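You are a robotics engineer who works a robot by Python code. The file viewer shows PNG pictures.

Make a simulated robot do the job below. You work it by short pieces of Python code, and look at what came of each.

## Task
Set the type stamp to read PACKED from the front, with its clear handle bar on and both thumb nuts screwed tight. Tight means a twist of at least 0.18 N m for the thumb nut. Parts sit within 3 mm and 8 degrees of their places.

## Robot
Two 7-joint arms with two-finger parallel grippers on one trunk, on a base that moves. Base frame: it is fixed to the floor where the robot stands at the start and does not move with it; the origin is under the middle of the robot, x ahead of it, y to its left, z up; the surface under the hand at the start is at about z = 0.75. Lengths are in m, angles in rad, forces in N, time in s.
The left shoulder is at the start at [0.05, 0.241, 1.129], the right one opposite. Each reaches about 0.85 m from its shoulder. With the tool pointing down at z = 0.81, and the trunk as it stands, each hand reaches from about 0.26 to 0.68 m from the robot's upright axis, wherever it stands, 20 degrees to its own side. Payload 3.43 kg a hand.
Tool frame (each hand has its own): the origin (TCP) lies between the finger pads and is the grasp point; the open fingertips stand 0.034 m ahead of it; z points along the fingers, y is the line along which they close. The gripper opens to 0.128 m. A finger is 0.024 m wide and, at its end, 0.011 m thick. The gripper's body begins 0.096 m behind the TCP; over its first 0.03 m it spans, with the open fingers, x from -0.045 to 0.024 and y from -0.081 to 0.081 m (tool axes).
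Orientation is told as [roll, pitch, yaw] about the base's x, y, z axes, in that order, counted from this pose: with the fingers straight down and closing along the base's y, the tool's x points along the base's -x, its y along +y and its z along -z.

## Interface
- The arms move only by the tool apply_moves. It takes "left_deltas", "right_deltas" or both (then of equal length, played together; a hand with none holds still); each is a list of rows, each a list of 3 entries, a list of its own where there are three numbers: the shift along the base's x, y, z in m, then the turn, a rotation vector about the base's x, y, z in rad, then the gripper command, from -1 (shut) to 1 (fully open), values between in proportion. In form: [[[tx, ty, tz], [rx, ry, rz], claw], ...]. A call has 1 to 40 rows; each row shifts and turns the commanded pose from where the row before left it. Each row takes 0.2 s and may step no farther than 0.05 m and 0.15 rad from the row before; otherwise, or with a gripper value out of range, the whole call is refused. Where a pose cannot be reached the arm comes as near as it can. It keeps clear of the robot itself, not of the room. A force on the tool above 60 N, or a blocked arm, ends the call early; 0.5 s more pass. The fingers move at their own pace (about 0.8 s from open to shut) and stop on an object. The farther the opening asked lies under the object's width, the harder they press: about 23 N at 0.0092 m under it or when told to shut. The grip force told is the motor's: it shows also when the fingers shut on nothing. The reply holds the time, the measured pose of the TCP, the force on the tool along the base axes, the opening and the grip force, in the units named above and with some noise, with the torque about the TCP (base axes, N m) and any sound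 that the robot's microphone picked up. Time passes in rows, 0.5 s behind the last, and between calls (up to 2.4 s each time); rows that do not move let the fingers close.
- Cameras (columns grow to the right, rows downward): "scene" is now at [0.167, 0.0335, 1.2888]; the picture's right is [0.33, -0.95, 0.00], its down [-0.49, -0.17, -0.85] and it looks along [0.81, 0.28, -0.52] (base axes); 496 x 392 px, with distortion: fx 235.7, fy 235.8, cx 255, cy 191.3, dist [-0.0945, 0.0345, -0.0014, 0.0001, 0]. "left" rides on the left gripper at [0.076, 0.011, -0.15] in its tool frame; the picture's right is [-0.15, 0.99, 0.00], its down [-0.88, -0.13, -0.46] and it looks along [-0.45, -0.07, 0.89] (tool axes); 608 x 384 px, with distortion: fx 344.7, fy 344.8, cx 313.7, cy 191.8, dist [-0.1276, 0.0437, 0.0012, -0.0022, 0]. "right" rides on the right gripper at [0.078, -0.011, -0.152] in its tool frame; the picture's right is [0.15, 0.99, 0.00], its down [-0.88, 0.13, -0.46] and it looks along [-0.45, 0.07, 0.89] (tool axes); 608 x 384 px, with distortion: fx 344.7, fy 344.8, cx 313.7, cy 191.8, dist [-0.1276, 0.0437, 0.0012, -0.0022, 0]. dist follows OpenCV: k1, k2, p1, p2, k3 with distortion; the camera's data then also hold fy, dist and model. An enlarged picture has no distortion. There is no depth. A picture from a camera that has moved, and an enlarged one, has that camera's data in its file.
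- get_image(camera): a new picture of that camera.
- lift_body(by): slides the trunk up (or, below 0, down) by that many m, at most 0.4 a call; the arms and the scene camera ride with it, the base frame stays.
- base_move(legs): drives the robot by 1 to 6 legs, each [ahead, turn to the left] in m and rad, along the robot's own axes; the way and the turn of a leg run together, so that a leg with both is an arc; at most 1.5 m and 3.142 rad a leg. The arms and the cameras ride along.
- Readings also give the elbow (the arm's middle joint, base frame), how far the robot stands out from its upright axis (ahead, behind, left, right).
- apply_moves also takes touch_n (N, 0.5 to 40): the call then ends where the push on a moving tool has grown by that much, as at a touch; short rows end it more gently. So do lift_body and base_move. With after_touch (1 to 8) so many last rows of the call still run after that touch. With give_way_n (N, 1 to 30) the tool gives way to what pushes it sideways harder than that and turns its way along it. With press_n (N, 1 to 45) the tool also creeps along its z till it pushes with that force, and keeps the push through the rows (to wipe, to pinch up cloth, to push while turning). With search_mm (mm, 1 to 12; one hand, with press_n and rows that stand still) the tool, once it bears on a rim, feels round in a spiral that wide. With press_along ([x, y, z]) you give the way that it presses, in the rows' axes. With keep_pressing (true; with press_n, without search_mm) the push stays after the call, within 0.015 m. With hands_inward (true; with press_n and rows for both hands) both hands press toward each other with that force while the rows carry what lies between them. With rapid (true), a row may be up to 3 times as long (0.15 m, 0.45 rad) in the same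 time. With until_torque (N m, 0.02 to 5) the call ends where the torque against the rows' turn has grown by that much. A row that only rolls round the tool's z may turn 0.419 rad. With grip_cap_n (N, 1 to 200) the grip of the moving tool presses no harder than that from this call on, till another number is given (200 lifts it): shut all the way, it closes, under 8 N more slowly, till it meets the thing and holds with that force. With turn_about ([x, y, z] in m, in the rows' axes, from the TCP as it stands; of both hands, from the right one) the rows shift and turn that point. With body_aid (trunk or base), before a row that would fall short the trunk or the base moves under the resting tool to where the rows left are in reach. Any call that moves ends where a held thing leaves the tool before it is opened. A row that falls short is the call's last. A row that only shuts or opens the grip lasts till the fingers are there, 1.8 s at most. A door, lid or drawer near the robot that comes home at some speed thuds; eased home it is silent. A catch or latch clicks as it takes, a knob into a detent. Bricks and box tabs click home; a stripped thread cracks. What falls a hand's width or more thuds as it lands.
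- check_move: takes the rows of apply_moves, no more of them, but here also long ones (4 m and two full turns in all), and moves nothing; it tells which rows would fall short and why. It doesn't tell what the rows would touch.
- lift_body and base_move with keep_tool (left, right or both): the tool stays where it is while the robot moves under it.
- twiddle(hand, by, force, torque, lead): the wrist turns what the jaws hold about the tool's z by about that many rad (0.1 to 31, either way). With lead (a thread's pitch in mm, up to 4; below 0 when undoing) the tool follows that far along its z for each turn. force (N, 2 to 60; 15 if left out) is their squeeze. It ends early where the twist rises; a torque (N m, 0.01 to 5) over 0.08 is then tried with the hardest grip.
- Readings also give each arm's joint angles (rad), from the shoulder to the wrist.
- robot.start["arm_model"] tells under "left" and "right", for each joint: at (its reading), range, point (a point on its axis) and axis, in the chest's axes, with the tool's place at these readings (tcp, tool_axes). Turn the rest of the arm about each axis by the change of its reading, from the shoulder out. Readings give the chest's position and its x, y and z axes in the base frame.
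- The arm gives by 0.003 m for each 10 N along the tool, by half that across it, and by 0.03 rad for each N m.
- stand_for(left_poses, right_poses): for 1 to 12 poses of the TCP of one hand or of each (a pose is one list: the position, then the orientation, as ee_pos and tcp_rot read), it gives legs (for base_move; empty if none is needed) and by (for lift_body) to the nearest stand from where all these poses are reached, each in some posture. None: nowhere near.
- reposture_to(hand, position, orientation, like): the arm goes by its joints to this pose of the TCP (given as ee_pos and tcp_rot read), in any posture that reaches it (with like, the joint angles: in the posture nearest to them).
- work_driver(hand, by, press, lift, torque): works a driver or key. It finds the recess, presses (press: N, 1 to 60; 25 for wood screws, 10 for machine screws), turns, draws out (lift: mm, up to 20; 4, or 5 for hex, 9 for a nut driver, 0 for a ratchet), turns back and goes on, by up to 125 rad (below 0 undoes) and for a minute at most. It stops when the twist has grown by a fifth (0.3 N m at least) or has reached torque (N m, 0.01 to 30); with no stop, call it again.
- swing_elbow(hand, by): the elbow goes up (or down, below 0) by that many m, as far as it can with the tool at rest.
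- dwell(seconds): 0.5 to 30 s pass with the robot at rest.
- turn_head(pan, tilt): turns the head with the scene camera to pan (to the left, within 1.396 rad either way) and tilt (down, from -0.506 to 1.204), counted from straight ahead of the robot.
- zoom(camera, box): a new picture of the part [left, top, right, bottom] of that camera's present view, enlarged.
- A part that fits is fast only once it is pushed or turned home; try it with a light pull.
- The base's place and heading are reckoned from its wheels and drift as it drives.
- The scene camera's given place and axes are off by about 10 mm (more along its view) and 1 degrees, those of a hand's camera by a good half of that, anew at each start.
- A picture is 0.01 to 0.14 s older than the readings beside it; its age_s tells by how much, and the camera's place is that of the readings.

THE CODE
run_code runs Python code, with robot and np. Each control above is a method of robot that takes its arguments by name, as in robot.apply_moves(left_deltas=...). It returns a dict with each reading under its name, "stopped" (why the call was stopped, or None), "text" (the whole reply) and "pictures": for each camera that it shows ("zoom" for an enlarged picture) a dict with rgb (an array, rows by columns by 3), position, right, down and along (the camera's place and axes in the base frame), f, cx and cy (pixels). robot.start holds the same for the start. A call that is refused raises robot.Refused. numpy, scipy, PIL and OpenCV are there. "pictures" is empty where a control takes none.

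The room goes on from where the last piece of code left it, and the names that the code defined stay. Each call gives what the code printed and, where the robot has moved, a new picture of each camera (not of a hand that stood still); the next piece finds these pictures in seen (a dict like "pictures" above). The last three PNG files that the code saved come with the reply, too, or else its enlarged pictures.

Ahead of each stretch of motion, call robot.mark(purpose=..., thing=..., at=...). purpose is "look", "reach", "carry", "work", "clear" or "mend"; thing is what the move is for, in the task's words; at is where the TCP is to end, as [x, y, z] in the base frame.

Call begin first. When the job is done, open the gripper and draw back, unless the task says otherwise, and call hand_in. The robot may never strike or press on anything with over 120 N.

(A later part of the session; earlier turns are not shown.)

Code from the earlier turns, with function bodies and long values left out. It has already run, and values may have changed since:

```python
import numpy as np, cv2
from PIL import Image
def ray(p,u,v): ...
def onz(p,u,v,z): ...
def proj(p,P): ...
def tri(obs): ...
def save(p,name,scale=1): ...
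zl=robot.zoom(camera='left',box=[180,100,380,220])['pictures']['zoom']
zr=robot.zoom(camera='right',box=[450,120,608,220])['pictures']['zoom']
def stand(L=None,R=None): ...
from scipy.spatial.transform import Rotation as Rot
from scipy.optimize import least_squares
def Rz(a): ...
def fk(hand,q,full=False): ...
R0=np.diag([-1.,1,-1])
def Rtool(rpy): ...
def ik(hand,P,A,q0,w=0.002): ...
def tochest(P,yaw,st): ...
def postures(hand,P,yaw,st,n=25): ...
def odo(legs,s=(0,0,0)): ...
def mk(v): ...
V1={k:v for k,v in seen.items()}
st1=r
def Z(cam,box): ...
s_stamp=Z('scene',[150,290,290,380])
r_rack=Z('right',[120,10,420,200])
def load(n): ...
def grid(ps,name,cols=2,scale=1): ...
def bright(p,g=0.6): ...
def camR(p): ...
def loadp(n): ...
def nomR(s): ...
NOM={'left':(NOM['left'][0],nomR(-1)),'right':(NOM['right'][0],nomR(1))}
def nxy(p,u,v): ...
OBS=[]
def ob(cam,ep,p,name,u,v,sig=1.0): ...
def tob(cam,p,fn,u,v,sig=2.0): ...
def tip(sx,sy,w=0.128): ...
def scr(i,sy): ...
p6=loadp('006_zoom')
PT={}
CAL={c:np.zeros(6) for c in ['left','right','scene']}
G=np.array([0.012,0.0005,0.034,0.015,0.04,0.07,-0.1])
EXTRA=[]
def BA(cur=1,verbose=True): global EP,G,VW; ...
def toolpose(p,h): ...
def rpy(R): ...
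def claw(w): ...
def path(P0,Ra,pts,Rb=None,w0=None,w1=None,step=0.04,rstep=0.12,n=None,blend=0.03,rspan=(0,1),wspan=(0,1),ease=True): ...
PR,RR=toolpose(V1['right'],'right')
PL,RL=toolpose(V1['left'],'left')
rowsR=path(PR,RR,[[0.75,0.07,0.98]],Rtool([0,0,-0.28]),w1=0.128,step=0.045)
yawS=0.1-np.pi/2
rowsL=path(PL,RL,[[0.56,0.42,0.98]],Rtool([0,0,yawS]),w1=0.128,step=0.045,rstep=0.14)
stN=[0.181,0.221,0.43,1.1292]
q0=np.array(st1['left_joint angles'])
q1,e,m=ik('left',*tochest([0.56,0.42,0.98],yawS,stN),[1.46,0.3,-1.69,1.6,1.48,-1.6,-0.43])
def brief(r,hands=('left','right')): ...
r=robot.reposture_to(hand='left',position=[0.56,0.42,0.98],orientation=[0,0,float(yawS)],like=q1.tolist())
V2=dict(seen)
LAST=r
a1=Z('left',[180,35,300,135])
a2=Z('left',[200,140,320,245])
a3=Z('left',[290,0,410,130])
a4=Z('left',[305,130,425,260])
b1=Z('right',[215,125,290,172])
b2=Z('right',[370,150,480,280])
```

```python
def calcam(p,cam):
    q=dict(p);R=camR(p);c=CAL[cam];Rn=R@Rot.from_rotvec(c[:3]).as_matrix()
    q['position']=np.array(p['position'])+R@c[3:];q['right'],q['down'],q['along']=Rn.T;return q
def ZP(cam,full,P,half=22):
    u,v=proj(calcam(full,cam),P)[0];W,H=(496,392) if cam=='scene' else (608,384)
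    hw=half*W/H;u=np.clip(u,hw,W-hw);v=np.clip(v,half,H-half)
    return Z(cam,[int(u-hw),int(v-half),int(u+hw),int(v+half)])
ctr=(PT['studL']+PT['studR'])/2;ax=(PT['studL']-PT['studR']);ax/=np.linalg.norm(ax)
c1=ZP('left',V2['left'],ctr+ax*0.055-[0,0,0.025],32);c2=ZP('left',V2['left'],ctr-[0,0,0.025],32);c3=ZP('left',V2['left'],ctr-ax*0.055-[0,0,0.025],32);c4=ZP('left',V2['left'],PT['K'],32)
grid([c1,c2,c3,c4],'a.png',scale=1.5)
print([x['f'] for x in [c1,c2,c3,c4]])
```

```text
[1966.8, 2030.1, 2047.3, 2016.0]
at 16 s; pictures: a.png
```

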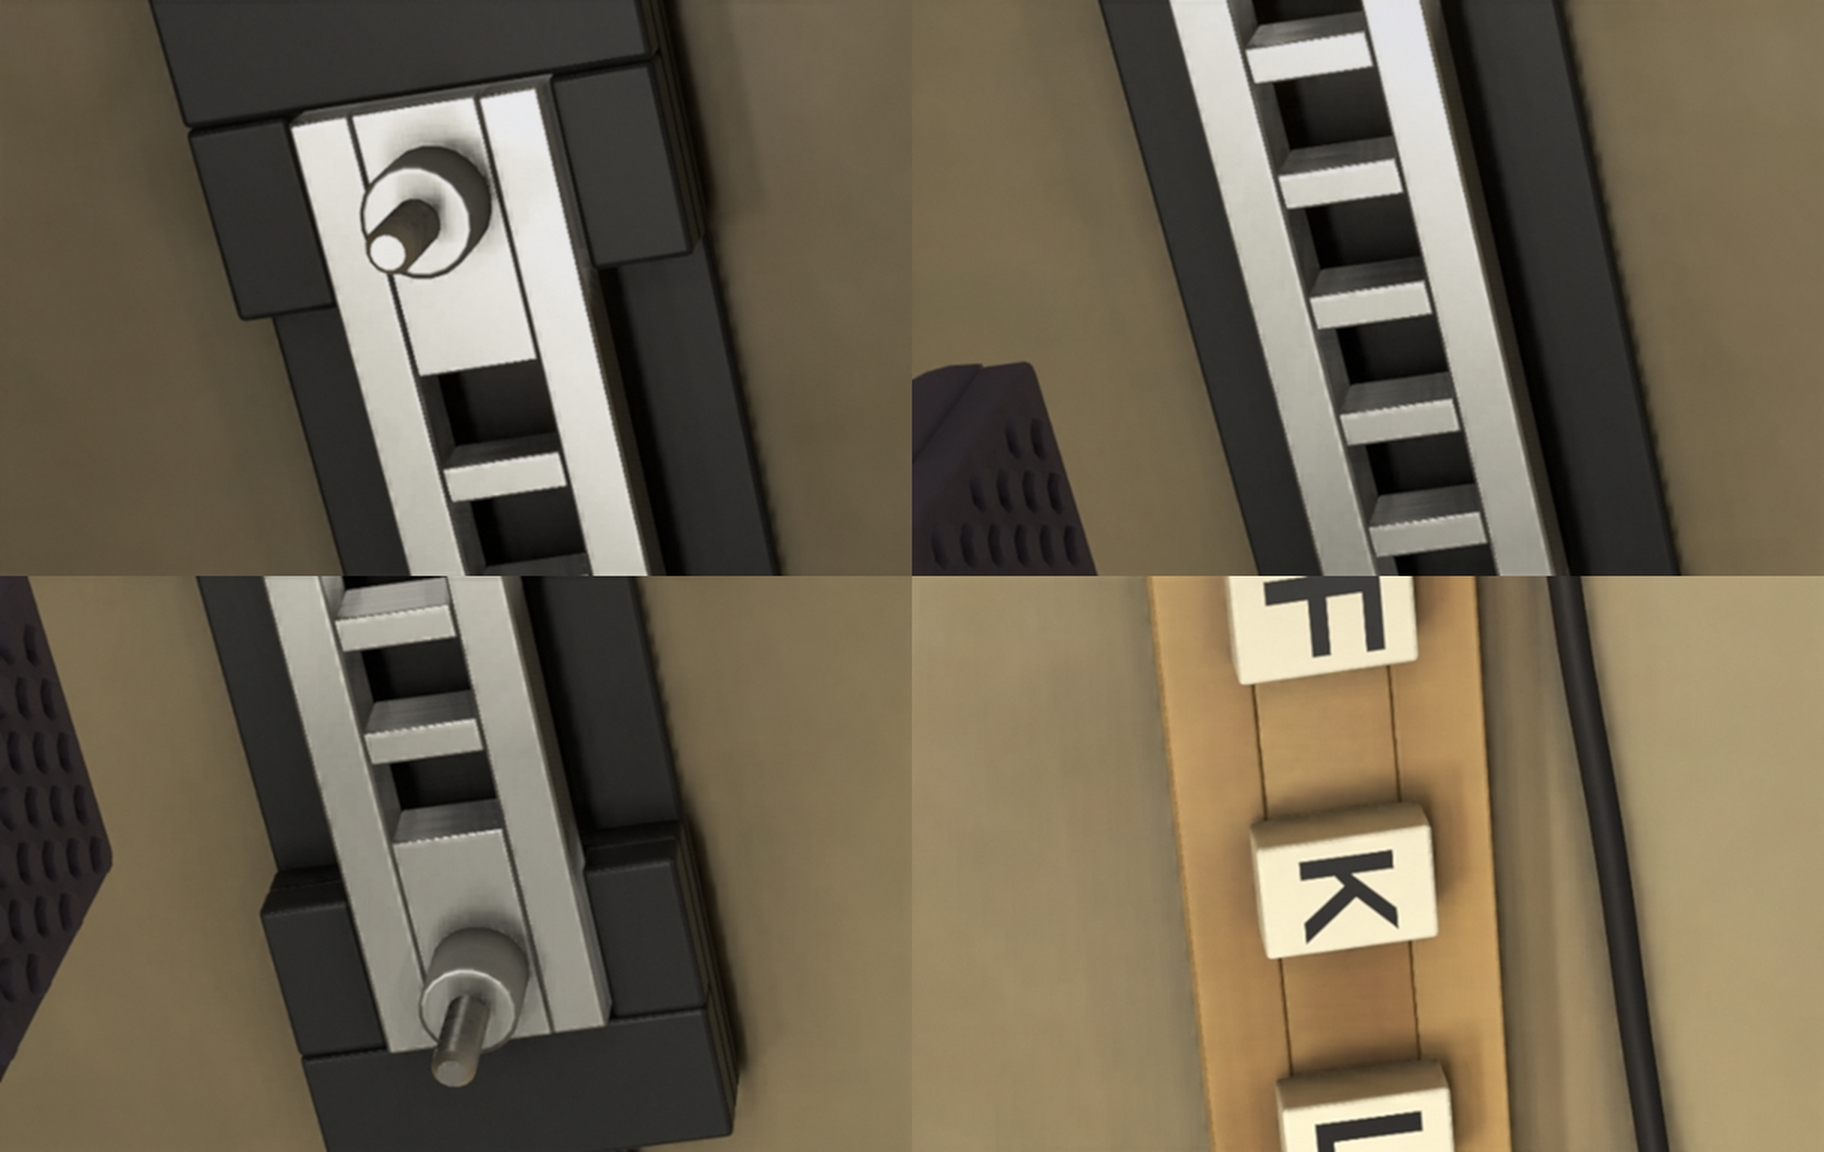

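```python
def g15(X,Y): return ((X%912+0.5)/1.5-0.5,(Y%576+0.5)/1.5-0.5)
for p,n,X,Y in [(c1,'fLF',292,127),(c1,'fLB',537,89),(c1,'studL',386,253),(c1,'colL',418,221),(c1,'p1LF',421,376),(c1,'p1LB',536,358),(c3,'p6RF',393,845),(c3,'p6RB',501,829),(c3,'fRF',389,1051),(c3,'fRB',607,1024),(c3,'studR',453,1073),(c3,'colR',468,1010)]:
    ob('left',1,p,n,*g15(X,Y),1.5)
ob('left',1,a1,'screwL',261,80,1.5);ob('left',1,a2,'screwR',344,344,1.5)
for p,n,u,v in [(a3,'D',304,136),(a3,'E',312,242),(a3,'F',320,337),(a4,'K',289,47),(a4,'L',297,130),(a4,'P',304,208),(a4,'R',310,282),(a4,'T',316,348)]: ob('left',1,p,n,u,v,1)
ob('left',0,zl,'fLF',431,124,1.5);ob('left',0,zl,'fLB',447,187,1.5);ob('right',0,zr,'fRF',211,154,1.5);ob('right',0,zr,'fRB',190,231,1.5)
for n,u,v in [('fLF',92,214),('fLB',107,153),('fRF',384,225),('fRB',386,163),('colL',117,178),('colR',363,186),('p1LF',155,201),('p1LB',162,170),('p6RF',325,208),('p6RB',328,177)]: ob('scene',1,s_stamp,n,u,v,1.5)
ob('left',0,zl,'p1LF',366,156,1.5);ob('left',0,zl,'p1LB',374,185,1.5);ob('left',0,zl,'colL',415,168,2);ob('left',0,zl,'colR',130,236,2);ob('right',0,zr,'colR',247,206,2)
ob('right',1,r_rack,'colL',507,40,1.5)
ob('right',1,b1,'nut2t',315,203,2);ob('scene',0,p6,'nut2t',179,203,1.5)
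ob('right',1,b2,'bc1',926-608,39,2);ob('right',1,b2,'bc2',989-608,48,2);ob('right',1,b2,'bc3',826-608,345,2);ob('right',1,b2,'bc4',881-608,351,2);ob('right',1,b2,'hole2',859-608,328,2)
ob('right',1,V2['right'],'plug',111,102,1)
EXTRA.append(lambda D:[(D[k][2]-D['fLF'][2])/0.0001 for k in ['fLB','fRF','fRB','p1LF','p1LB','p6RF','p6RB']]+[(D['colL'][2]-D['colR'][2])/0.0001,(D['hole2'][2]-D['hole1'][2])/0.0002]+list((D['colL']-D['studL'])[:2]/0.0002)+list((D['colR']-D['studR'])[:2]/0.0002))
BA()
```

```text
rms 0.44874706264173375 tool [-0.4 -0.4  0.3 -1.4 -0.3 -0.2  0.   1.8  0.3  0.4 -0.3 -1.   0.5  0.4 -0.1  1.1  0.4  0.1  0.1 -0.1 -0.2 -0.1 -0.1  0.3 -0.3  0.1 -0.1 -0.1  0.2 -0.1  0.1
 -0.1]
left [-0.0032 -0.002  -0.0046 -0.0007 -0.0019 -0.0148] [0.0024 0.0013 0.0011 0.0003 0.0007 0.0016]
right [ 0.0019  0.0036 -0.003   0.0003 -0.0001 -0.005 ] [0.0026 0.0014 0.001  0.0003 0.0007 0.0016]
scene [-0.0025  0.0095 -0.0058 -0.0085  0.0137 -0.0133] [0.0037 0.0033 0.003  0.002  0.0025 0.0017]
G [ 0.0117  0.0006  0.0345  0.0226  0.0293  0.0534 -0.1037] EP {0: array([0.0046, 0.007 , 0.0001])}
A [0.5916 0.5542 0.7756] [0.0008 0.0007 0.0019]
C [0.5955 0.5184 0.7756] [0.0008 0.0007 0.0019]
D [0.599  0.4824 0.7756] [0.0005 0.0005 0.0019]
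E [0.6025 0.4463 0.7756] [0.0006 0.0005 0.0019]
F [0.6061 0.4106 0.7756] [0.0006 0.0005 0.0019]
K [0.6096 0.3742 0.7757] [0.0006 0.0005 0.0019]
L [0.6134 0.3388 0.7756] [0.0006 0.0006 0.0019]
P [0.617  0.3028 0.7756] [0.0006 0.0006 0.0019]
R [0.6206 0.2666 0.7756] [0.0006 0.0007 0.0019]
T [0.6242 0.231  0.7756] [0.0007 0.0007 0.0019]
bc1 [0.8437 0.2032 0.7522] [0.0012 0.0008 0.0021]
bc2 [0.8513 0.2296 0.7515] [0.0012 0.0008 0.0021]
bc3 [1.0015 0.158  0.7524] [0.002  0.001  0.0023]
bc4 [1.0093 0.1852 0.7514] [0.002  0.001  0.0024]
colL [0.4731 0.4295 0.7773] [0.0005 0.0005 0.0018]
colR [0.4873 0.2903 0.7773] [0.0005 0.0006 0.0018]
fLB [0.4878 0.4427 0.7662] [0.0005 0.0005 0.0018]
fLF [0.4567 0.4394 0.7661] [0.0005 0.0005 0.0018]
fRB [0.5045 0.2806 0.7662] [0.0006 0.0006 0.0018]
fRF [0.4729 0.2771 0.7661] [0.0006 0.0006 0.0018]
hole1 [0.8581 0.2135 0.7525] [0.0017 0.0009 0.0023]
hole2 [0.9933 0.1744 0.7525] [0.0021 0.0013 0.0024]
knob [0.9248 0.1953 0.8006] [0.0068 0.0022 0.0059]
nut1 [0.8554 0.5467 0.7523] [0.0027 0.0019 0.0028]
nut2 [ 0.8018 -0.0067  0.7527] [0.003  0.0018 0.0027]
nut2t [ 0.7966 -0.0057  0.7615] [0.0013 0.001  0.0032]
p1LB [0.483  0.4091 0.7661] [0.0005 0.0005 0.0018]
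p1LF [0.4678 0.4075 0.7661] [0.0005 0.0005 0.0018]
p6RB [0.4928 0.3123 0.7661] [0.0006 0.0006 0.0018]
p6RF [0.4775 0.3105 0.7661] [0.0006 0.0006 0.0018]
plug [ 0.7186 -0.1604  0.7522] [0.0013 0.0016 0.0025]
screwL [0.4682 0.4765 0.7526] [0.0005 0.0005 0.0018]
screwR [0.4922 0.2432 0.7526] [0.0006 0.0007 0.0018]
studL [0.473  0.4295 0.7936] [0.0005 0.0005 0.0018]
studR [0.4874 0.2903 0.7936] [0.0005 0.0006 0.0017]
tcorner [0.3356 0.5965 0.7471] [0.0011 0.0012 0.002 ]
at 16 s; pictures: none, as the robot has not moved
```

```python
from scipy.ndimage import map_coordinates,gaussian_filter
from PIL import ImageDraw
def pproj(q,P):
    P=np.atleast_2d(P)-q['position'];c=np.stack([P@q['right'],P@q['down'],P@q['along']],1)
    return c[:,:2]/c[:,2:]*q['f']+[q['cx'],q['cy']]
def gray(q):
    if '_g' not in q: q['_g']=gaussian_filter(q['rgb'].astype(float).mean(2),0.8)
    return q['_g']
def edgefit(model,x0,pics,prior=None,rads=(14,7,4,3),minc=4,ds=0.0012):
    """model(x)-> list of (A,B,sign,inside point): sign +1 = brighter on the inside, 0 any"""
    x=np.array(x0,float);x0=x.copy()
    for rad in rads:
        M=[];segs=model(x)
        for pi,q in enumerate(pics):
            g=gray(q);H,W=g.shape
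            for si,(A,B,sg,I) in enumerate(segs):
                n=max(3,int(np.linalg.norm(B-A)/ds));ts=(np.arange(n)+0.5)/n
                a,b,i_=pproj(q,[A,B,I]);d=(b-a)/np.linalg.norm(b-a);nn=np.array([-d[1],d[0]])
                if nn@(i_-a)<0: nn=-nn
                U=pproj(q,A+ts[:,None]*(B-A));s=np.arange(-rad-1,rad+1.01,0.25)
                for t,u in zip(ts,U):
                    if not(rad+2<u[0]<W-rad-3 and rad+2<u[1]<H-rad-3): continue
                    pr=np.mean([map_coordinates(g,[u[1]+k*d[1]+s*nn[1],u[0]+k*d[0]+s*nn[0]],order=1,mode='nearest') for k in (-2,-1,0,1,2)],0)
                    gr=pr[8:]-pr[:-8];gr=gr*sg if sg else np.abs(gr);j=np.argmax(gr)
                    if gr[j]<2*minc or j==0 or j==len(gr)-1: continue
                    lo=max(0,j-4);hi=min(len(gr),j+5);w=np.clip(gr[lo:hi]-0.7*gr[j],0,None)
                    M.append((pi,si,t,u+nn*(w@s[4:-4][lo:hi]/w.sum()),nn))
        pi_=np.array([m[0] for m in M]);si_=np.array([m[1] for m in M]);t_=np.array([m[2] for m in M]);U_=np.array([m[3] for m in M]);N_=np.array([m[4] for m in M])
        def f(x):
            sg=model(x);A=np.array([s[0] for s in sg])[si_];B=np.array([s[1] for s in sg])[si_];P=A+t_[:,None]*(B-A);r=np.zeros(len(M))
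            for k,q in enumerate(pics):
                m=pi_==k
                if m.any(): r[m]=((pproj(q,P[m])-U_[m])*N_[m]).sum(1)
            return r if prior is None else np.r_[r,(x-x0)/prior]
        s=least_squares(f,x,x_scale=0.001,loss='soft_l1' if rad>5 else 'cauchy',f_scale=1.0);x=s.x
    r=s.fun[:len(M)]
    return x,dict(n=len(M),inl=float(np.mean(np.abs(r)<1.2).round(2)),med=float(np.median(np.abs(r)).round(2)))
def overlay(q,segs,col=(255,0,0),sc=2):
    im=Image.fromarray(q['rgb'].astype(np.uint8)).resize((q['rgb'].shape[1]*sc,q['rgb'].shape[0]*sc),Image.LANCZOS);d=ImageDraw.Draw(im)
    for s in segs:
        a,b=(pproj(q,[s[0],s[1]])+0.5)*sc-0.5;d.line([*a,*b],fill=col,width=1)
    return dict(rgb=np.array(im))
def rect(c,Rm,a,b,sg,trim=0.001,sides='FBLR'):
    # a: half size front-back (local x), b: half size along the row (local y)
    P=lambda x,y:c+Rm@[x,y,0];o=[]
    if 'F' in sides:o.append((P(-a,-b+trim),P(-a,b-trim),sg,c))
    if 'B' in sides:o.append((P(a,-b+trim),P(a,b-trim),sg,c))
    if 'L' in sides:o.append((P(-a+trim,b),P(a-trim,b),sg,c))
    if 'R' in sides:o.append((P(-a+trim,-b),P(a-trim,-b),sg,c))
    return o
def vcam(p,cam,ep=1):
    q=calcam(p,cam);key=(cam,ep)+tuple(np.round(p['position'],4))
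    return q
ZF=0.7661;ZT=0.7756
def stampm(x,pk=range(6)):
    c=np.array([x[0],x[1],ZF]);Rm=Rz(x[2]);o=rect(c,Rm,x[3],0.078,1,sides='FB')
    for i in pk: o+=rect(c+Rm@[0,(2.5-i)*x[4],0],Rm,x[5],x[6],-1)
    return o
cs=[calcam(c,'left') for c in (c1,c2,c3)]
xs,info=edgefit(stampm,[0.4803,0.3599,0.102,0.0158,0.017,0.0077,0.0063],cs);print(xs,info)
q4=calcam(c4,'left')
xk,info=edgefit(lambda x:rect(np.array([x[0],x[1],ZT]),Rz(x[2]),x[3],x[4],1),[*PT['K'][:2],0.1,0.0105,0.008],[q4]);print(xk,info)
grid([overlay(q,stampm(xs),sc=1) for q in cs]+[overlay(q4,rect(np.array([xk[0],xk[1],ZT]),Rz(xk[2]),xk[3],xk[4],1),sc=1)],'a.png')
print(np.arctan2(*(PT['T']-PT['A'])[[0,1]]*[1,-1]))
```

```text
[0.48   0.3601 0.1012 0.0156 0.017  0.0084 0.0062] {'n': 688, 'inl': 1.0, 'med': 0.14}
[0.6092 0.3748 0.1048 0.0109 0.0074] {'n': 52, 'inl': 1.0, 'med': 0.08}
0.10059545412683035
at 16 s; pictures: a.png
```

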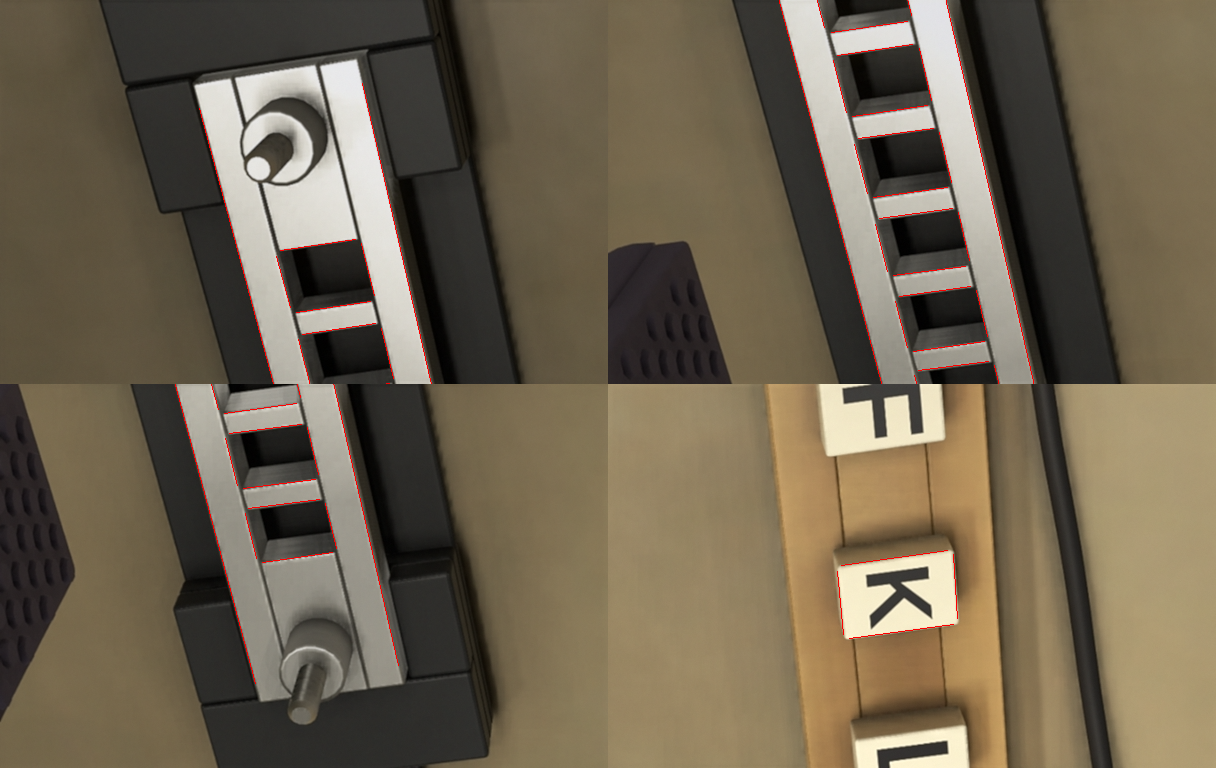

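```python
YS=0.1012;yawS=YS-np.pi/2
eu=Rz(YS)@[1,0,0];ev=Rz(YS)@[0,1,0];ez=np.array([0,0,1.])
SC=np.array([xs[0],xs[1],ZF]);POCK=[SC+ev*(2.5-i)*0.017 for i in range(6)]
CMD={'left':[np.array([0.56,0.42,0.98]),Rtool([0,0,0.1-np.pi/2]),0.128],'right':[np.array([0.75,0.07,0.98]),Rtool([0,0,-0.28]),0.128]}
def run(h,rows,**kw):
    global LAST
    r=robot.apply_moves(**{h+'_deltas':rows},**kw);LAST=r
    if r['stopped'] is None:
        for d,t,c in rows:
            CMD[h][0]=CMD[h][0]+d;CMD[h][1]=Rot.from_rotvec(t).as_matrix()@CMD[h][1];CMD[h][2]=(c+1)*0.064
    else:
        CMD[h][0]=np.array(r[h+'_ee_pos']);CMD[h][2]=(rows[-1][2]+1)*0.064
    return r
def plan(h,pts,R=None,w=None,**kw):
    return path(CMD[h][0],CMD[h][1],pts,R,w0=CMD[h][2],w1=CMD[h][2] if w is None else w,**kw)
OFF=0.0045
tgt=PT['D']+ev*OFF;tgt[2]=0.83
rows=plan('left',[tgt+[0,0,0.05],tgt],Rtool([0,0,yawS]),w=0.038,wspan=(0,0.6),step=0.035)
print(len(rows),robot.check_move(left_deltas=rows)['text'])
robot.mark(purpose='reach',thing='type piece D',at=tgt.tolist())
r=run('left',rows);brief(r,['left']);print(CMD['left'][0])
```

```text
7 every row is in reach
t 17.9 stopped None
left [0.5979, 0.4869, 0.8294] [0.003, 0.004, -1.473] F [-1.1, -1.0, 0.4] T [0.0, 0.03, -0.02] w 0.0381 g 0.0 q [1.621, 0.328, -1.848, 1.484, 1.639, -1.316, -0.764]
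["left joints allow a turn about the tool's z of: [2.094, -3.84]"] chest [0.1811, 0.221, 1.13]
[0.5986 0.4869 0.83  ]
at 18 s; pictures: scene, left
```

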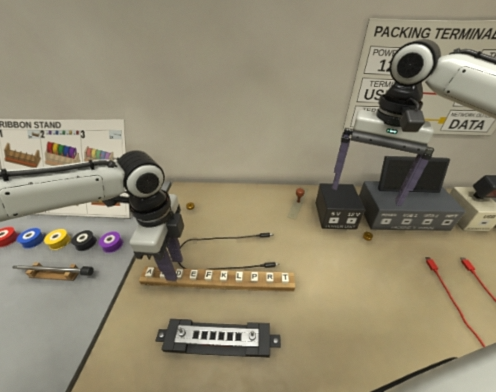

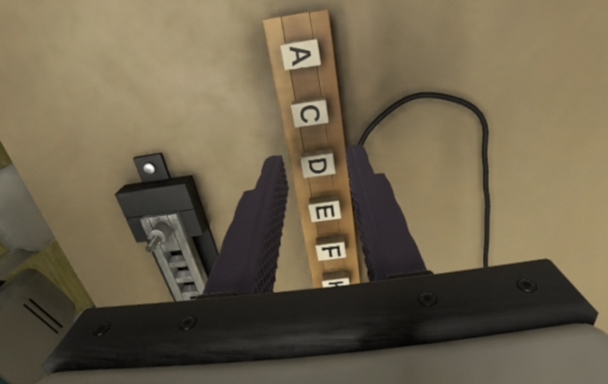

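```python
V3=dict(seen);full=V3['left'];print(toolpose(full,'left')[0],rpy(toolpose(full,'left')[1]))
HA,HB=0.0109,0.0074
def fitslug(k,full,z=None):
    p=ZP('left',full,PT[k],32);q=calcam(p,'left');z=ZT if z is None else z
    x,info=edgefit(lambda x:rect(np.array([x[0],x[1],z]),Rz(x[2]),x[3],x[4],1),[*PT[k][:2],YS,HA,HB],[q],rads=(22,10,4,3))
    return p,q,x,info
ims=[]
for k in 'ACDEF':
    p,q,x,info=fitslug(k,full);print(k,x,info,x[:2]-PT[k][:2]);c=np.array([x[0],x[1],ZT])
    ims.append(overlay(q,rect(c,Rz(x[2]),x[3],x[4],1),sc=1))
    ob('left',1,p,k,*pproj(q,c)[0],0.7)
d1=Z('left',[255,140,385,222]);d2=Z('left',[100,150,240,260])
grid(ims[1:4]+[d2],'a.png');save(bright(d1),'b.png',2)
```

```text
[0.598  0.4885 0.8281] [ 0.003   0.0034 -1.4729]
A [0.592  0.5546 0.1036 0.011  0.0074] {'n': 52, 'inl': 1.0, 'med': 0.23} [0.0004 0.0005]
C [0.5955 0.5187 0.1048 0.011  0.0074] {'n': 52, 'inl': 1.0, 'med': 0.26} [0.0001 0.0003]
D [0.5991 0.4827 0.1037 0.011  0.0074] {'n': 52, 'inl': 0.92, 'med': 0.23} [0.0001 0.0003]
E [0.6026 0.4468 0.104  0.011  0.0073] {'n': 52, 'inl': 0.98, 'med': 0.18} [0.0002 0.0005]
F [0.6062 0.4109 0.1036 0.011  0.0073] {'n': 52, 'inl': 1.0, 'med': 0.18} [0.0002 0.0003]
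at 18 s; pictures: a.png, b.png
```

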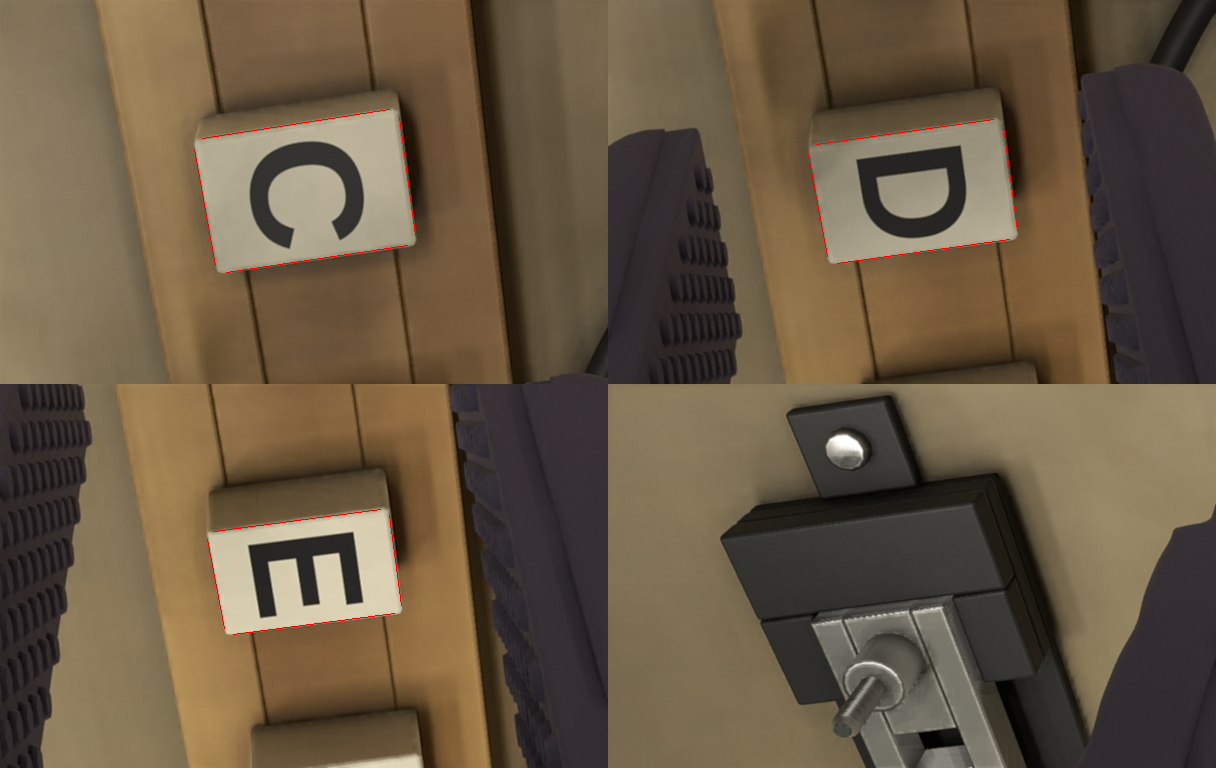

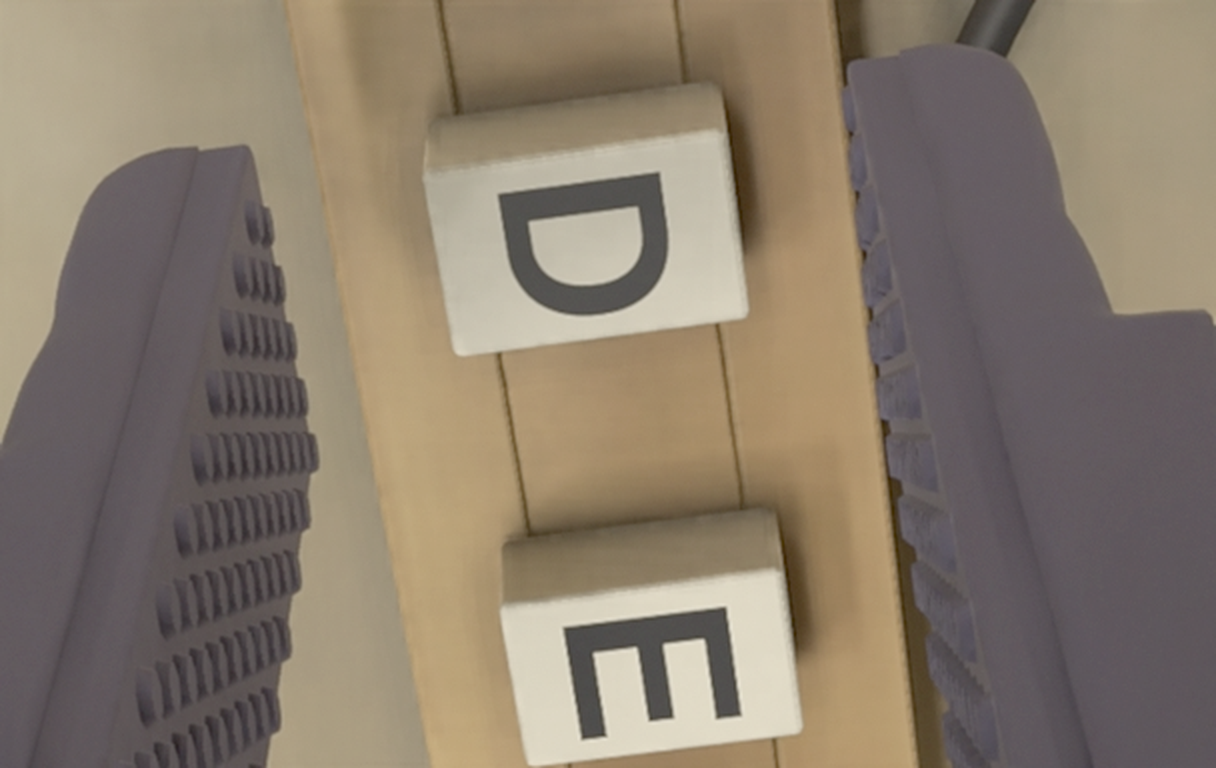

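```python
tob('left',d1,tip(1,-1,0.0381),124,73,1.5);tob('left',d1,tip(1,1,0.0381),424,31,1.5)
for n,u,v in [('screwL',238,67),('studL',234,345),('colL',268,300),('fLF',205,244),('fLB',338,221)]: ob('left',1,d2,n,u,v,2)
BA(verbose=False);print(CAL['left'],G);
for k in ['A','C','D','E','K','P','fLF','colL','studL','studR','screwL']: print(k,PT[k])
ZT=PT['D'][2];ZF=PT['fLF'][2]
q=calcam(d1,'left');top=onz(q,640/2,586/2,ZT)
for dz in [0.008,0.009,0.010,0.011,0.012]: print(dz,pproj(q,top-[0,0,dz])*2)
Pt,Rt=toolpose(full,'left')
p,q,x,info=fitslug('D',full);print(x,'D in tool',Rt.T@(np.array([x[0],x[1],ZT])-Pt))
```

```text
[-0.0042 -0.0019 -0.0045 -0.0008 -0.0021 -0.0153] [ 0.0118  0.0007  0.0346  0.0229  0.0293  0.0535 -0.104 ]
A [0.5918 0.5546 0.776 ]
C [0.5954 0.5186 0.776 ]
D [0.599  0.4825 0.7759]
E [0.6025 0.4465 0.776 ]
K [0.6097 0.3744 0.776 ]
P [0.6171 0.3029 0.7759]
fLF [0.4567 0.4395 0.7661]
colL [0.4731 0.4297 0.777 ]
studL [0.4731 0.4297 0.7935]
studR [0.4874 0.2902 0.7936]
screwL [0.4683 0.4767 0.7525]
0.008 [[637.5176 537.0045]]
0.009 [[637.2171 531.0733]]
0.01 [[636.9187 525.1836]]
0.011 [[636.6223 519.3349]]
0.012 [[636.3281 513.5268]]
[0.5991 0.4828 0.1036 0.011  0.0074] D in tool [-0.006   0.0004  0.0522]
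at 18 s; pictures: 232_zoom.png
```

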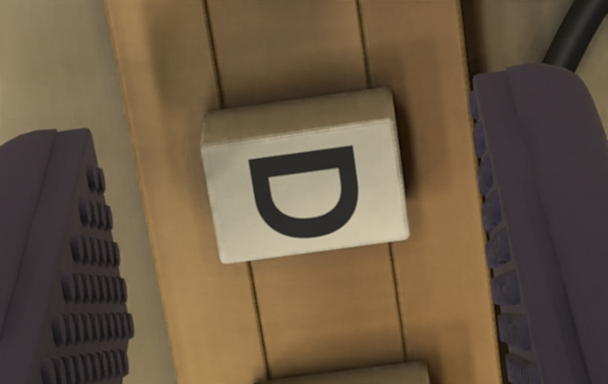

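```python
def look(cam='left'): return robot.get_image(camera=cam)['pictures'][cam]
def slug_in_tool(full,guess_w,yaw=YS,rads=(22,10,4,3),freez=True):
    """top face of a type head near the world point guess_w; gives its place in the tool frame"""
    p=ZP('left',full,guess_w,32);q=calcam(p,'left')
    m=lambda x:rect(x[:3],Rz(x[3]),HA,HB,1)
    x,info=edgefit(m,[*guess_w,yaw],[q],prior=np.array([1,1,0.0005 if freez else 1e-5,1]),rads=rads)
    Pt,Rt=toolpose(full,'left')
    return x,Rt.T@(x[:3]-Pt),x[3]-np.pi/2-rpy(Rt)[2],info,overlay(q,m(x),sc=1)
HA,HB=0.011,0.00737
x,T,dy,info,im=slug_in_tool(full,PT['D'],freez=False);print(x,T,dy,info)
GRIP=np.array([-0.0045,0,0.027])
d=Rt@(T-GRIP);tgt=CMD['left'][0]+d;print(d)
robot.mark(purpose='reach',thing='type piece D',at=tgt.tolist())
r=run('left',plan('left',[tgt],Rz(dy)@CMD['left'][1],n=3));brief(r,['left'])
full=look();x,T,dy,info,im=slug_in_tool(full,PT['D']);print(x,T,dy,info)
if abs(T[1])<0.0012 and abs(T[2]-0.027)<0.002 and -0.0065<T[0]<-0.003:
    r=run('left',[[[0,0,0],[0,0,0],-1]]);brief(r,['left'])
    full=look();x,T,dy,info,im2=slug_in_tool(full,PT['D']);print(x,T,dy,info)
    grid([im,im2],'a.png')
```

```text
[0.5991 0.4828 0.7759 0.1039] [-0.006   0.0004  0.0522] 0.006018677844188414 {'n': 52, 'inl': 0.92, 'med': 0.19}
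[ 0.0006 -0.0013 -0.0252]
t 18.9 stopped None
left [0.5977, 0.4846, 0.8039] [0.004, 0.004, -1.463] F [-0.7, 0.0, -0.5] T [-0.02, 0.0, -0.01] w 0.0381 g 0.1 q [1.609, 0.311, -1.895, 1.47, 1.637, -1.264, -0.75]
["left joints allow a turn about the tool's z of: [2.094, -4.014]"] chest [0.181, 0.2213, 1.1263]
[0.5996 0.4826 0.7772 0.1039] [-0.0039  0.0006  0.0271] -0.004669470417161481 {'n': 51, 'inl': 0.82, 'med': 0.42}
t 19.7 stopped None
left [0.5979, 0.4847, 0.8039] [0.004, 0.004, -1.463] F [-0.3, -1.5, 0.1] T [0.01, 0.01, 0.04] w 0.0211 g 23.1 q [1.609, 0.311, -1.895, 1.47, 1.637, -1.264, -0.75]
["left joints allow a turn about the tool's z of: [2.094, -4.014]"] chest [0.181, 0.2213, 1.1263]
[0.5982 0.4843 0.7812 0.1118] [-0.0021 -0.0006  0.0231] 0.0031810852700615566 {'n': 40, 'inl': 0.98, 'med': 0.19}
at 20 s; pictures: scene, left, a.png
```

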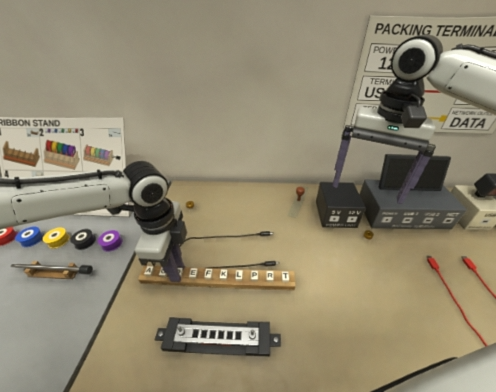

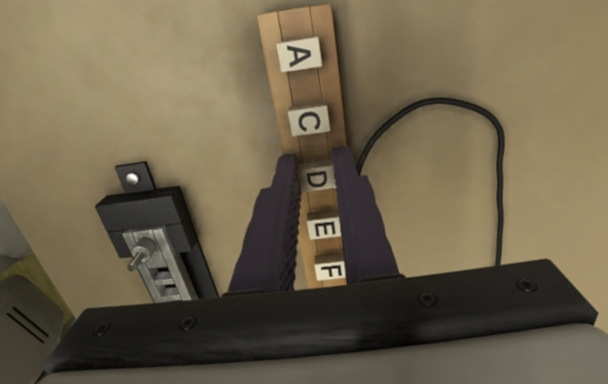

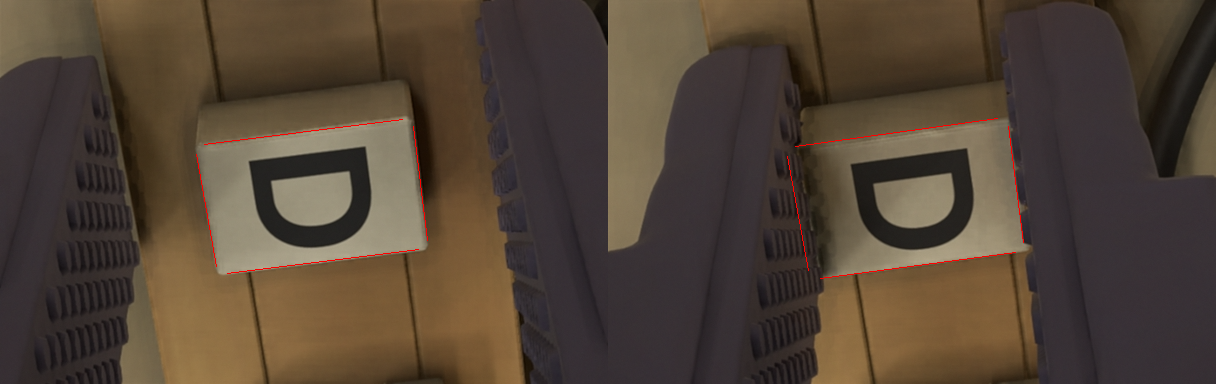

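```python
def glyph_template(q,x):
    a=np.arange(-0.0078,0.00781,0.00012);b=np.arange(-0.0064,0.00641,0.00012);A,B=np.meshgrid(a,b)
    L=np.stack([A.ravel(),B.ravel(),0*A.ravel()],1);U=pproj(q,x[:3]+L@Rz(x[3]).T)
    v=map_coordinates(gray(q),[U[:,1],U[:,0]],order=1);return L,v,A.shape
def hp(v,shape):
    v=np.log(v.reshape(shape)+8);v=v-gaussian_filter(v,14);return ((v-v.mean())/v.std()).ravel()
def glyph_fit(q,tm,x0,zsig=0.0003):
    L,v,shape=tm;x0=np.array(x0,float);x=x0.copy();g0=gray(q)
    for sm in (5,2,0.01):
        g=gaussian_filter(g0,sm*1.2);t=hp(gaussian_filter(v.reshape(shape),sm).ravel(),shape)
        def f(x):
            U=pproj(q,x[:3]+L@Rz(x[3]).T);w=map_coordinates(g,[U[:,1],U[:,0]],order=1,mode='nearest')
            return np.r_[(hp(w,shape)-t)*0.1,(x[2]-x0[2])/zsig*2]
        s=least_squares(f,x,x_scale=[1e-4,1e-4,1e-4,1e-2],diff_step=None);x=s.x
    return x,round(float(np.sqrt(np.mean((s.fun[:-1]*10)**2))),2)
TM={}
qD=calcam(p,'left');xD,_=edgefit(lambda x:rect(np.array([x[0],x[1],ZT]),Rz(x[2]),HA,HB,1),[*PT['D'][:2],YS],[qD]);TM['D']=glyph_template(qD,np.array([xD[0],xD[1],ZT,xD[2]]))
def held(k,full,T0,zsig=0.0002):
    Pt,Rt=toolpose(full,'left');W=Pt+Rt@T0;p=ZP('left',full,W,32);q=calcam(p,'left')
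    x,e=glyph_fit(q,TM[k],[*W,rpy(Rt)[2]+np.pi/2],zsig)
    return x,Rt.T@(x[:3]-Pt),x[3]-np.pi/2-rpy(Rt)[2],e,q
Pt,Rt=toolpose(full,'left');T0=Rt.T@(PT['D']-Pt)
x,TH,dy,e,q=held('D',full,T0);print(T0,x,TH,dy,e)
def carry_rows(h,tgt,lift=(0.005,0.011,0.014),top=0.008,**kw):
    c=claw(CMD[h][2]) if CMD[h][2]>0 else -1.0
    rows=[[[0,0,float(z)],[0,0,0],c] for z in lift];P=CMD[h][0]+[0,0,sum(lift)];zt=max(P[2],tgt[2])+top
    dirn=tgt-P;dirn[2]=0;L=np.linalg.norm(dirn);dirn/=L
    a=P+dirn*0.012;a[2]=zt;b=tgt-dirn*0.012;b[2]=zt
    return rows+path(P,CMD[h][1],[a,b,tgt],w1=kw.pop('w1',CMD[h][2]),step=0.04,**kw)
shift=POCK[5]-x[:3];shift[2]=0.024
tgt=CMD['left'][0]+shift;rows=carry_rows('left',tgt);print(len(rows),robot.check_move(left_deltas=rows)['text'])
robot.mark(purpose='carry',thing='type piece D',at=tgt.tolist())
r=run('left',rows);brief(r,['left'])
```

```text
[-0.004  -0.0001  0.0284] [0.599  0.4818 0.7759 0.118 ] [-0.0047 -0.0001  0.0284] 0.009468336499038 0.13
10 every row is in reach
t 22.1 stopped None
left [0.4846, 0.3215, 0.8283] [-0.002, -0.001, -1.462] F [0.5, -0.3, 0.3] T [0.0, -0.03, -0.05] w 0.0211 g 22.8 q [1.679, 0.087, -1.861, 1.892, 1.588, -1.272, -0.108]
["left joints allow a turn about the tool's z of: [2.793, -3.142]"] chest [0.181, 0.2212, 1.1266]
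at 22 s; pictures: scene, left, 241_zoom.png
```

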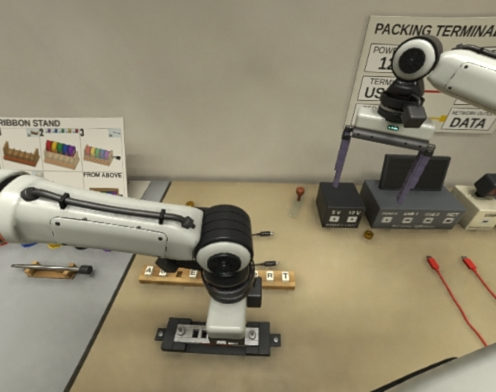

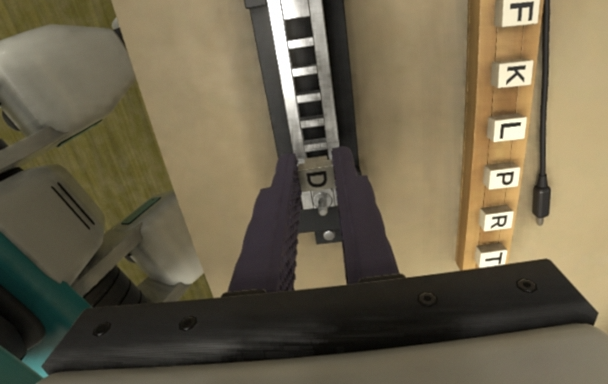

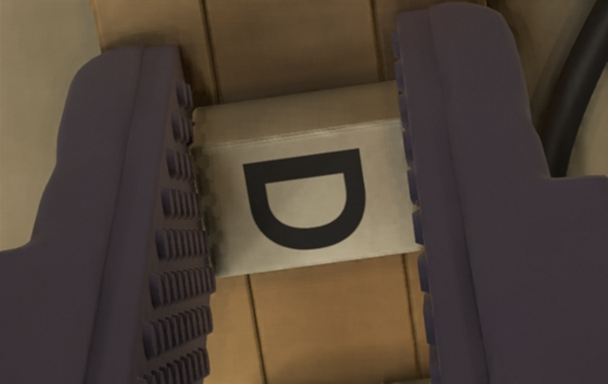

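```python
full=seen['left'];Pt,Rt=toolpose(full,'left');print(Pt,rpy(Rt))
x,TH2,dy,e,q=held('D',full,TH);print('slug',x,TH2,dy,e)
def stampm2(x,pk,y0,y1):
    c=x[:3];Rm=Rz(x[3]);o=[]
    for s in (-1,1): o.append((c+Rm@[s*0.0156,y0,0],c+Rm@[s*0.0156,y1,0],1,c))
    for i in pk: o+=rect(c+Rm@[0,(2.5-i)*0.017,0],Rm,0.0084,0.0062,-1)
    return o
e1=ZP('left',full,POCK[1],32);e2=ZP('left',full,POCK[3],32);qs=[calcam(e1,'left'),calcam(e2,'left')]
for zs_ in (1e-5,0.01):
    xs2,info=edgefit(lambda x:stampm2(x,range(4),-0.01,0.06),[*SC,YS],qs,prior=np.array([1,1,zs_,1]),rads=(16,8,4,3));print(xs2,info,xs2[:3]-SC)
pk=xs2[:3]+Rz(xs2[3])@[0,-2.5*0.017,0];print('pocket',pk,'diff',pk-x[:3])
grid([overlay(qq,stampm2(xs2,range(6),-0.05,0.06),sc=1) for qq in qs+[q]]+[bright(Z('left',[285,135,355,185]))],'a.png',scale=1.3)
```

```text
[0.484  0.3223 0.828 ] [-0.0017 -0.0011 -1.4612]
slug [0.4844 0.3176 0.7996 0.1196] [-0.0047 -0.0001  0.0284] 0.010092231485680392 0.12
[0.4802 0.3604 0.7661 0.0997] {'n': 242, 'inl': 0.73, 'med': 0.64} [0.0002 0.0003 0.    ]
[0.4803 0.3606 0.7675 0.1005] {'n': 193, 'inl': 0.87, 'med': 0.37} [0.0003 0.0005 0.0014]
pocket [0.4846 0.3183 0.7675] diff [ 0.0002  0.0007 -0.0322]
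at 22 s; pictures: a.png
```

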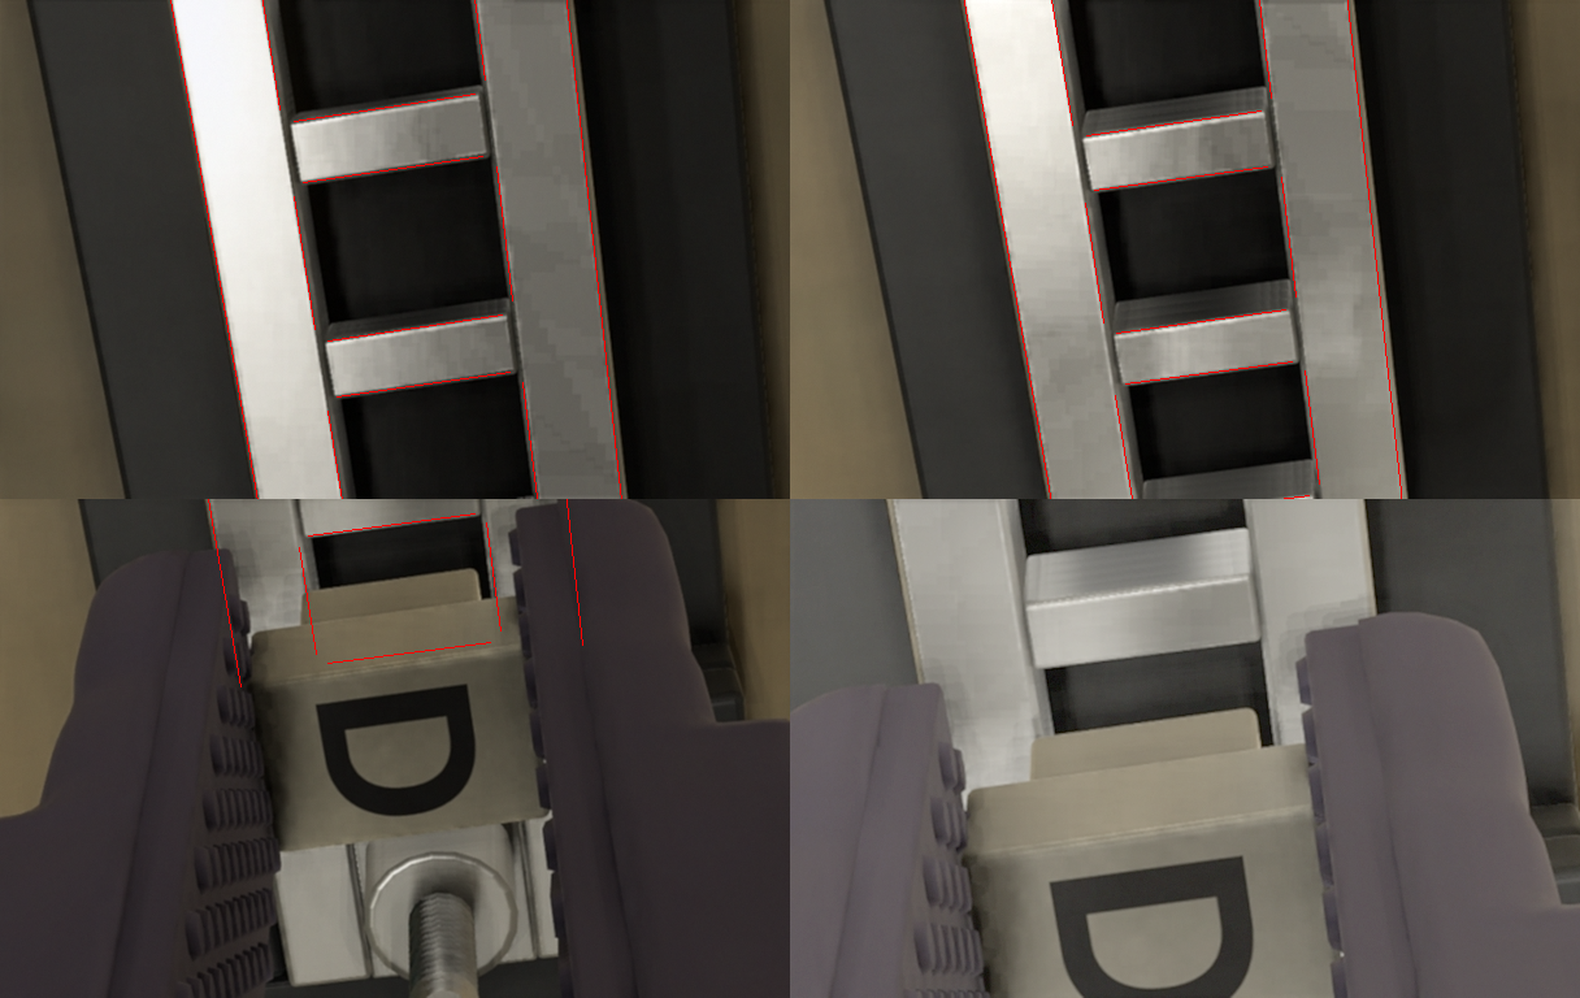

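```python
def insert(dxy,dyaw,dz,tn=4):
    rows=[[[float(dxy[0]),float(dxy[1]),-0.003],[0,0,float(dyaw)],-1]];rest=dz-0.003;n=int(np.ceil(rest/0.005))
    rows+=[[[0,0,-rest/n],[0,0,0],-1]]*n
    return run('left',rows,touch_n=tn)
robot.mark(purpose='carry',thing='type piece D',at=(CMD['left'][0]-[0,0,0.0236]).tolist())
r=insert([0.0001,0.0005],-0.016,0.0252);brief(r,['left'])
full=look();x,T,dy,e,q=held('D',full,TH);print('slug',x,T,dy,e,'pocket',POCK[5])
save(bright(q),'a.png',1.5)
```

```text
t 24.1 stopped stopped in row 6 (left hand): the force on the tool changed by as much as was asked; the commanded pose now lies on the row's line, as far along as the tool got
left [0.4841, 0.3217, 0.8052] [-0.002, -0.005, -1.475] F [0.1, -0.7, 0.0] T [0.0, 0.02, 0.0] w 0.0211 g 23.4 q [1.632, 0.08, -1.899, 1.871, 1.536, -1.241, -0.12]
["left joints allow a turn about the tool's z of: [2.793, -3.142]", "stopped in row 6 (left hand): the force on the tool changed by as much as was asked; the commanded pose now lies on the row's line, as far along as the tool got"] chest [0.181, 0.2213, 1.1266]
slug [0.4836 0.317  0.7751 0.1051] [-0.0047 -0.0001  0.0284] 0.010085791241382314 0.12 pocket [0.4843 0.3178 0.7661]
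at 24 s; pictures: scene, left, a.png
```

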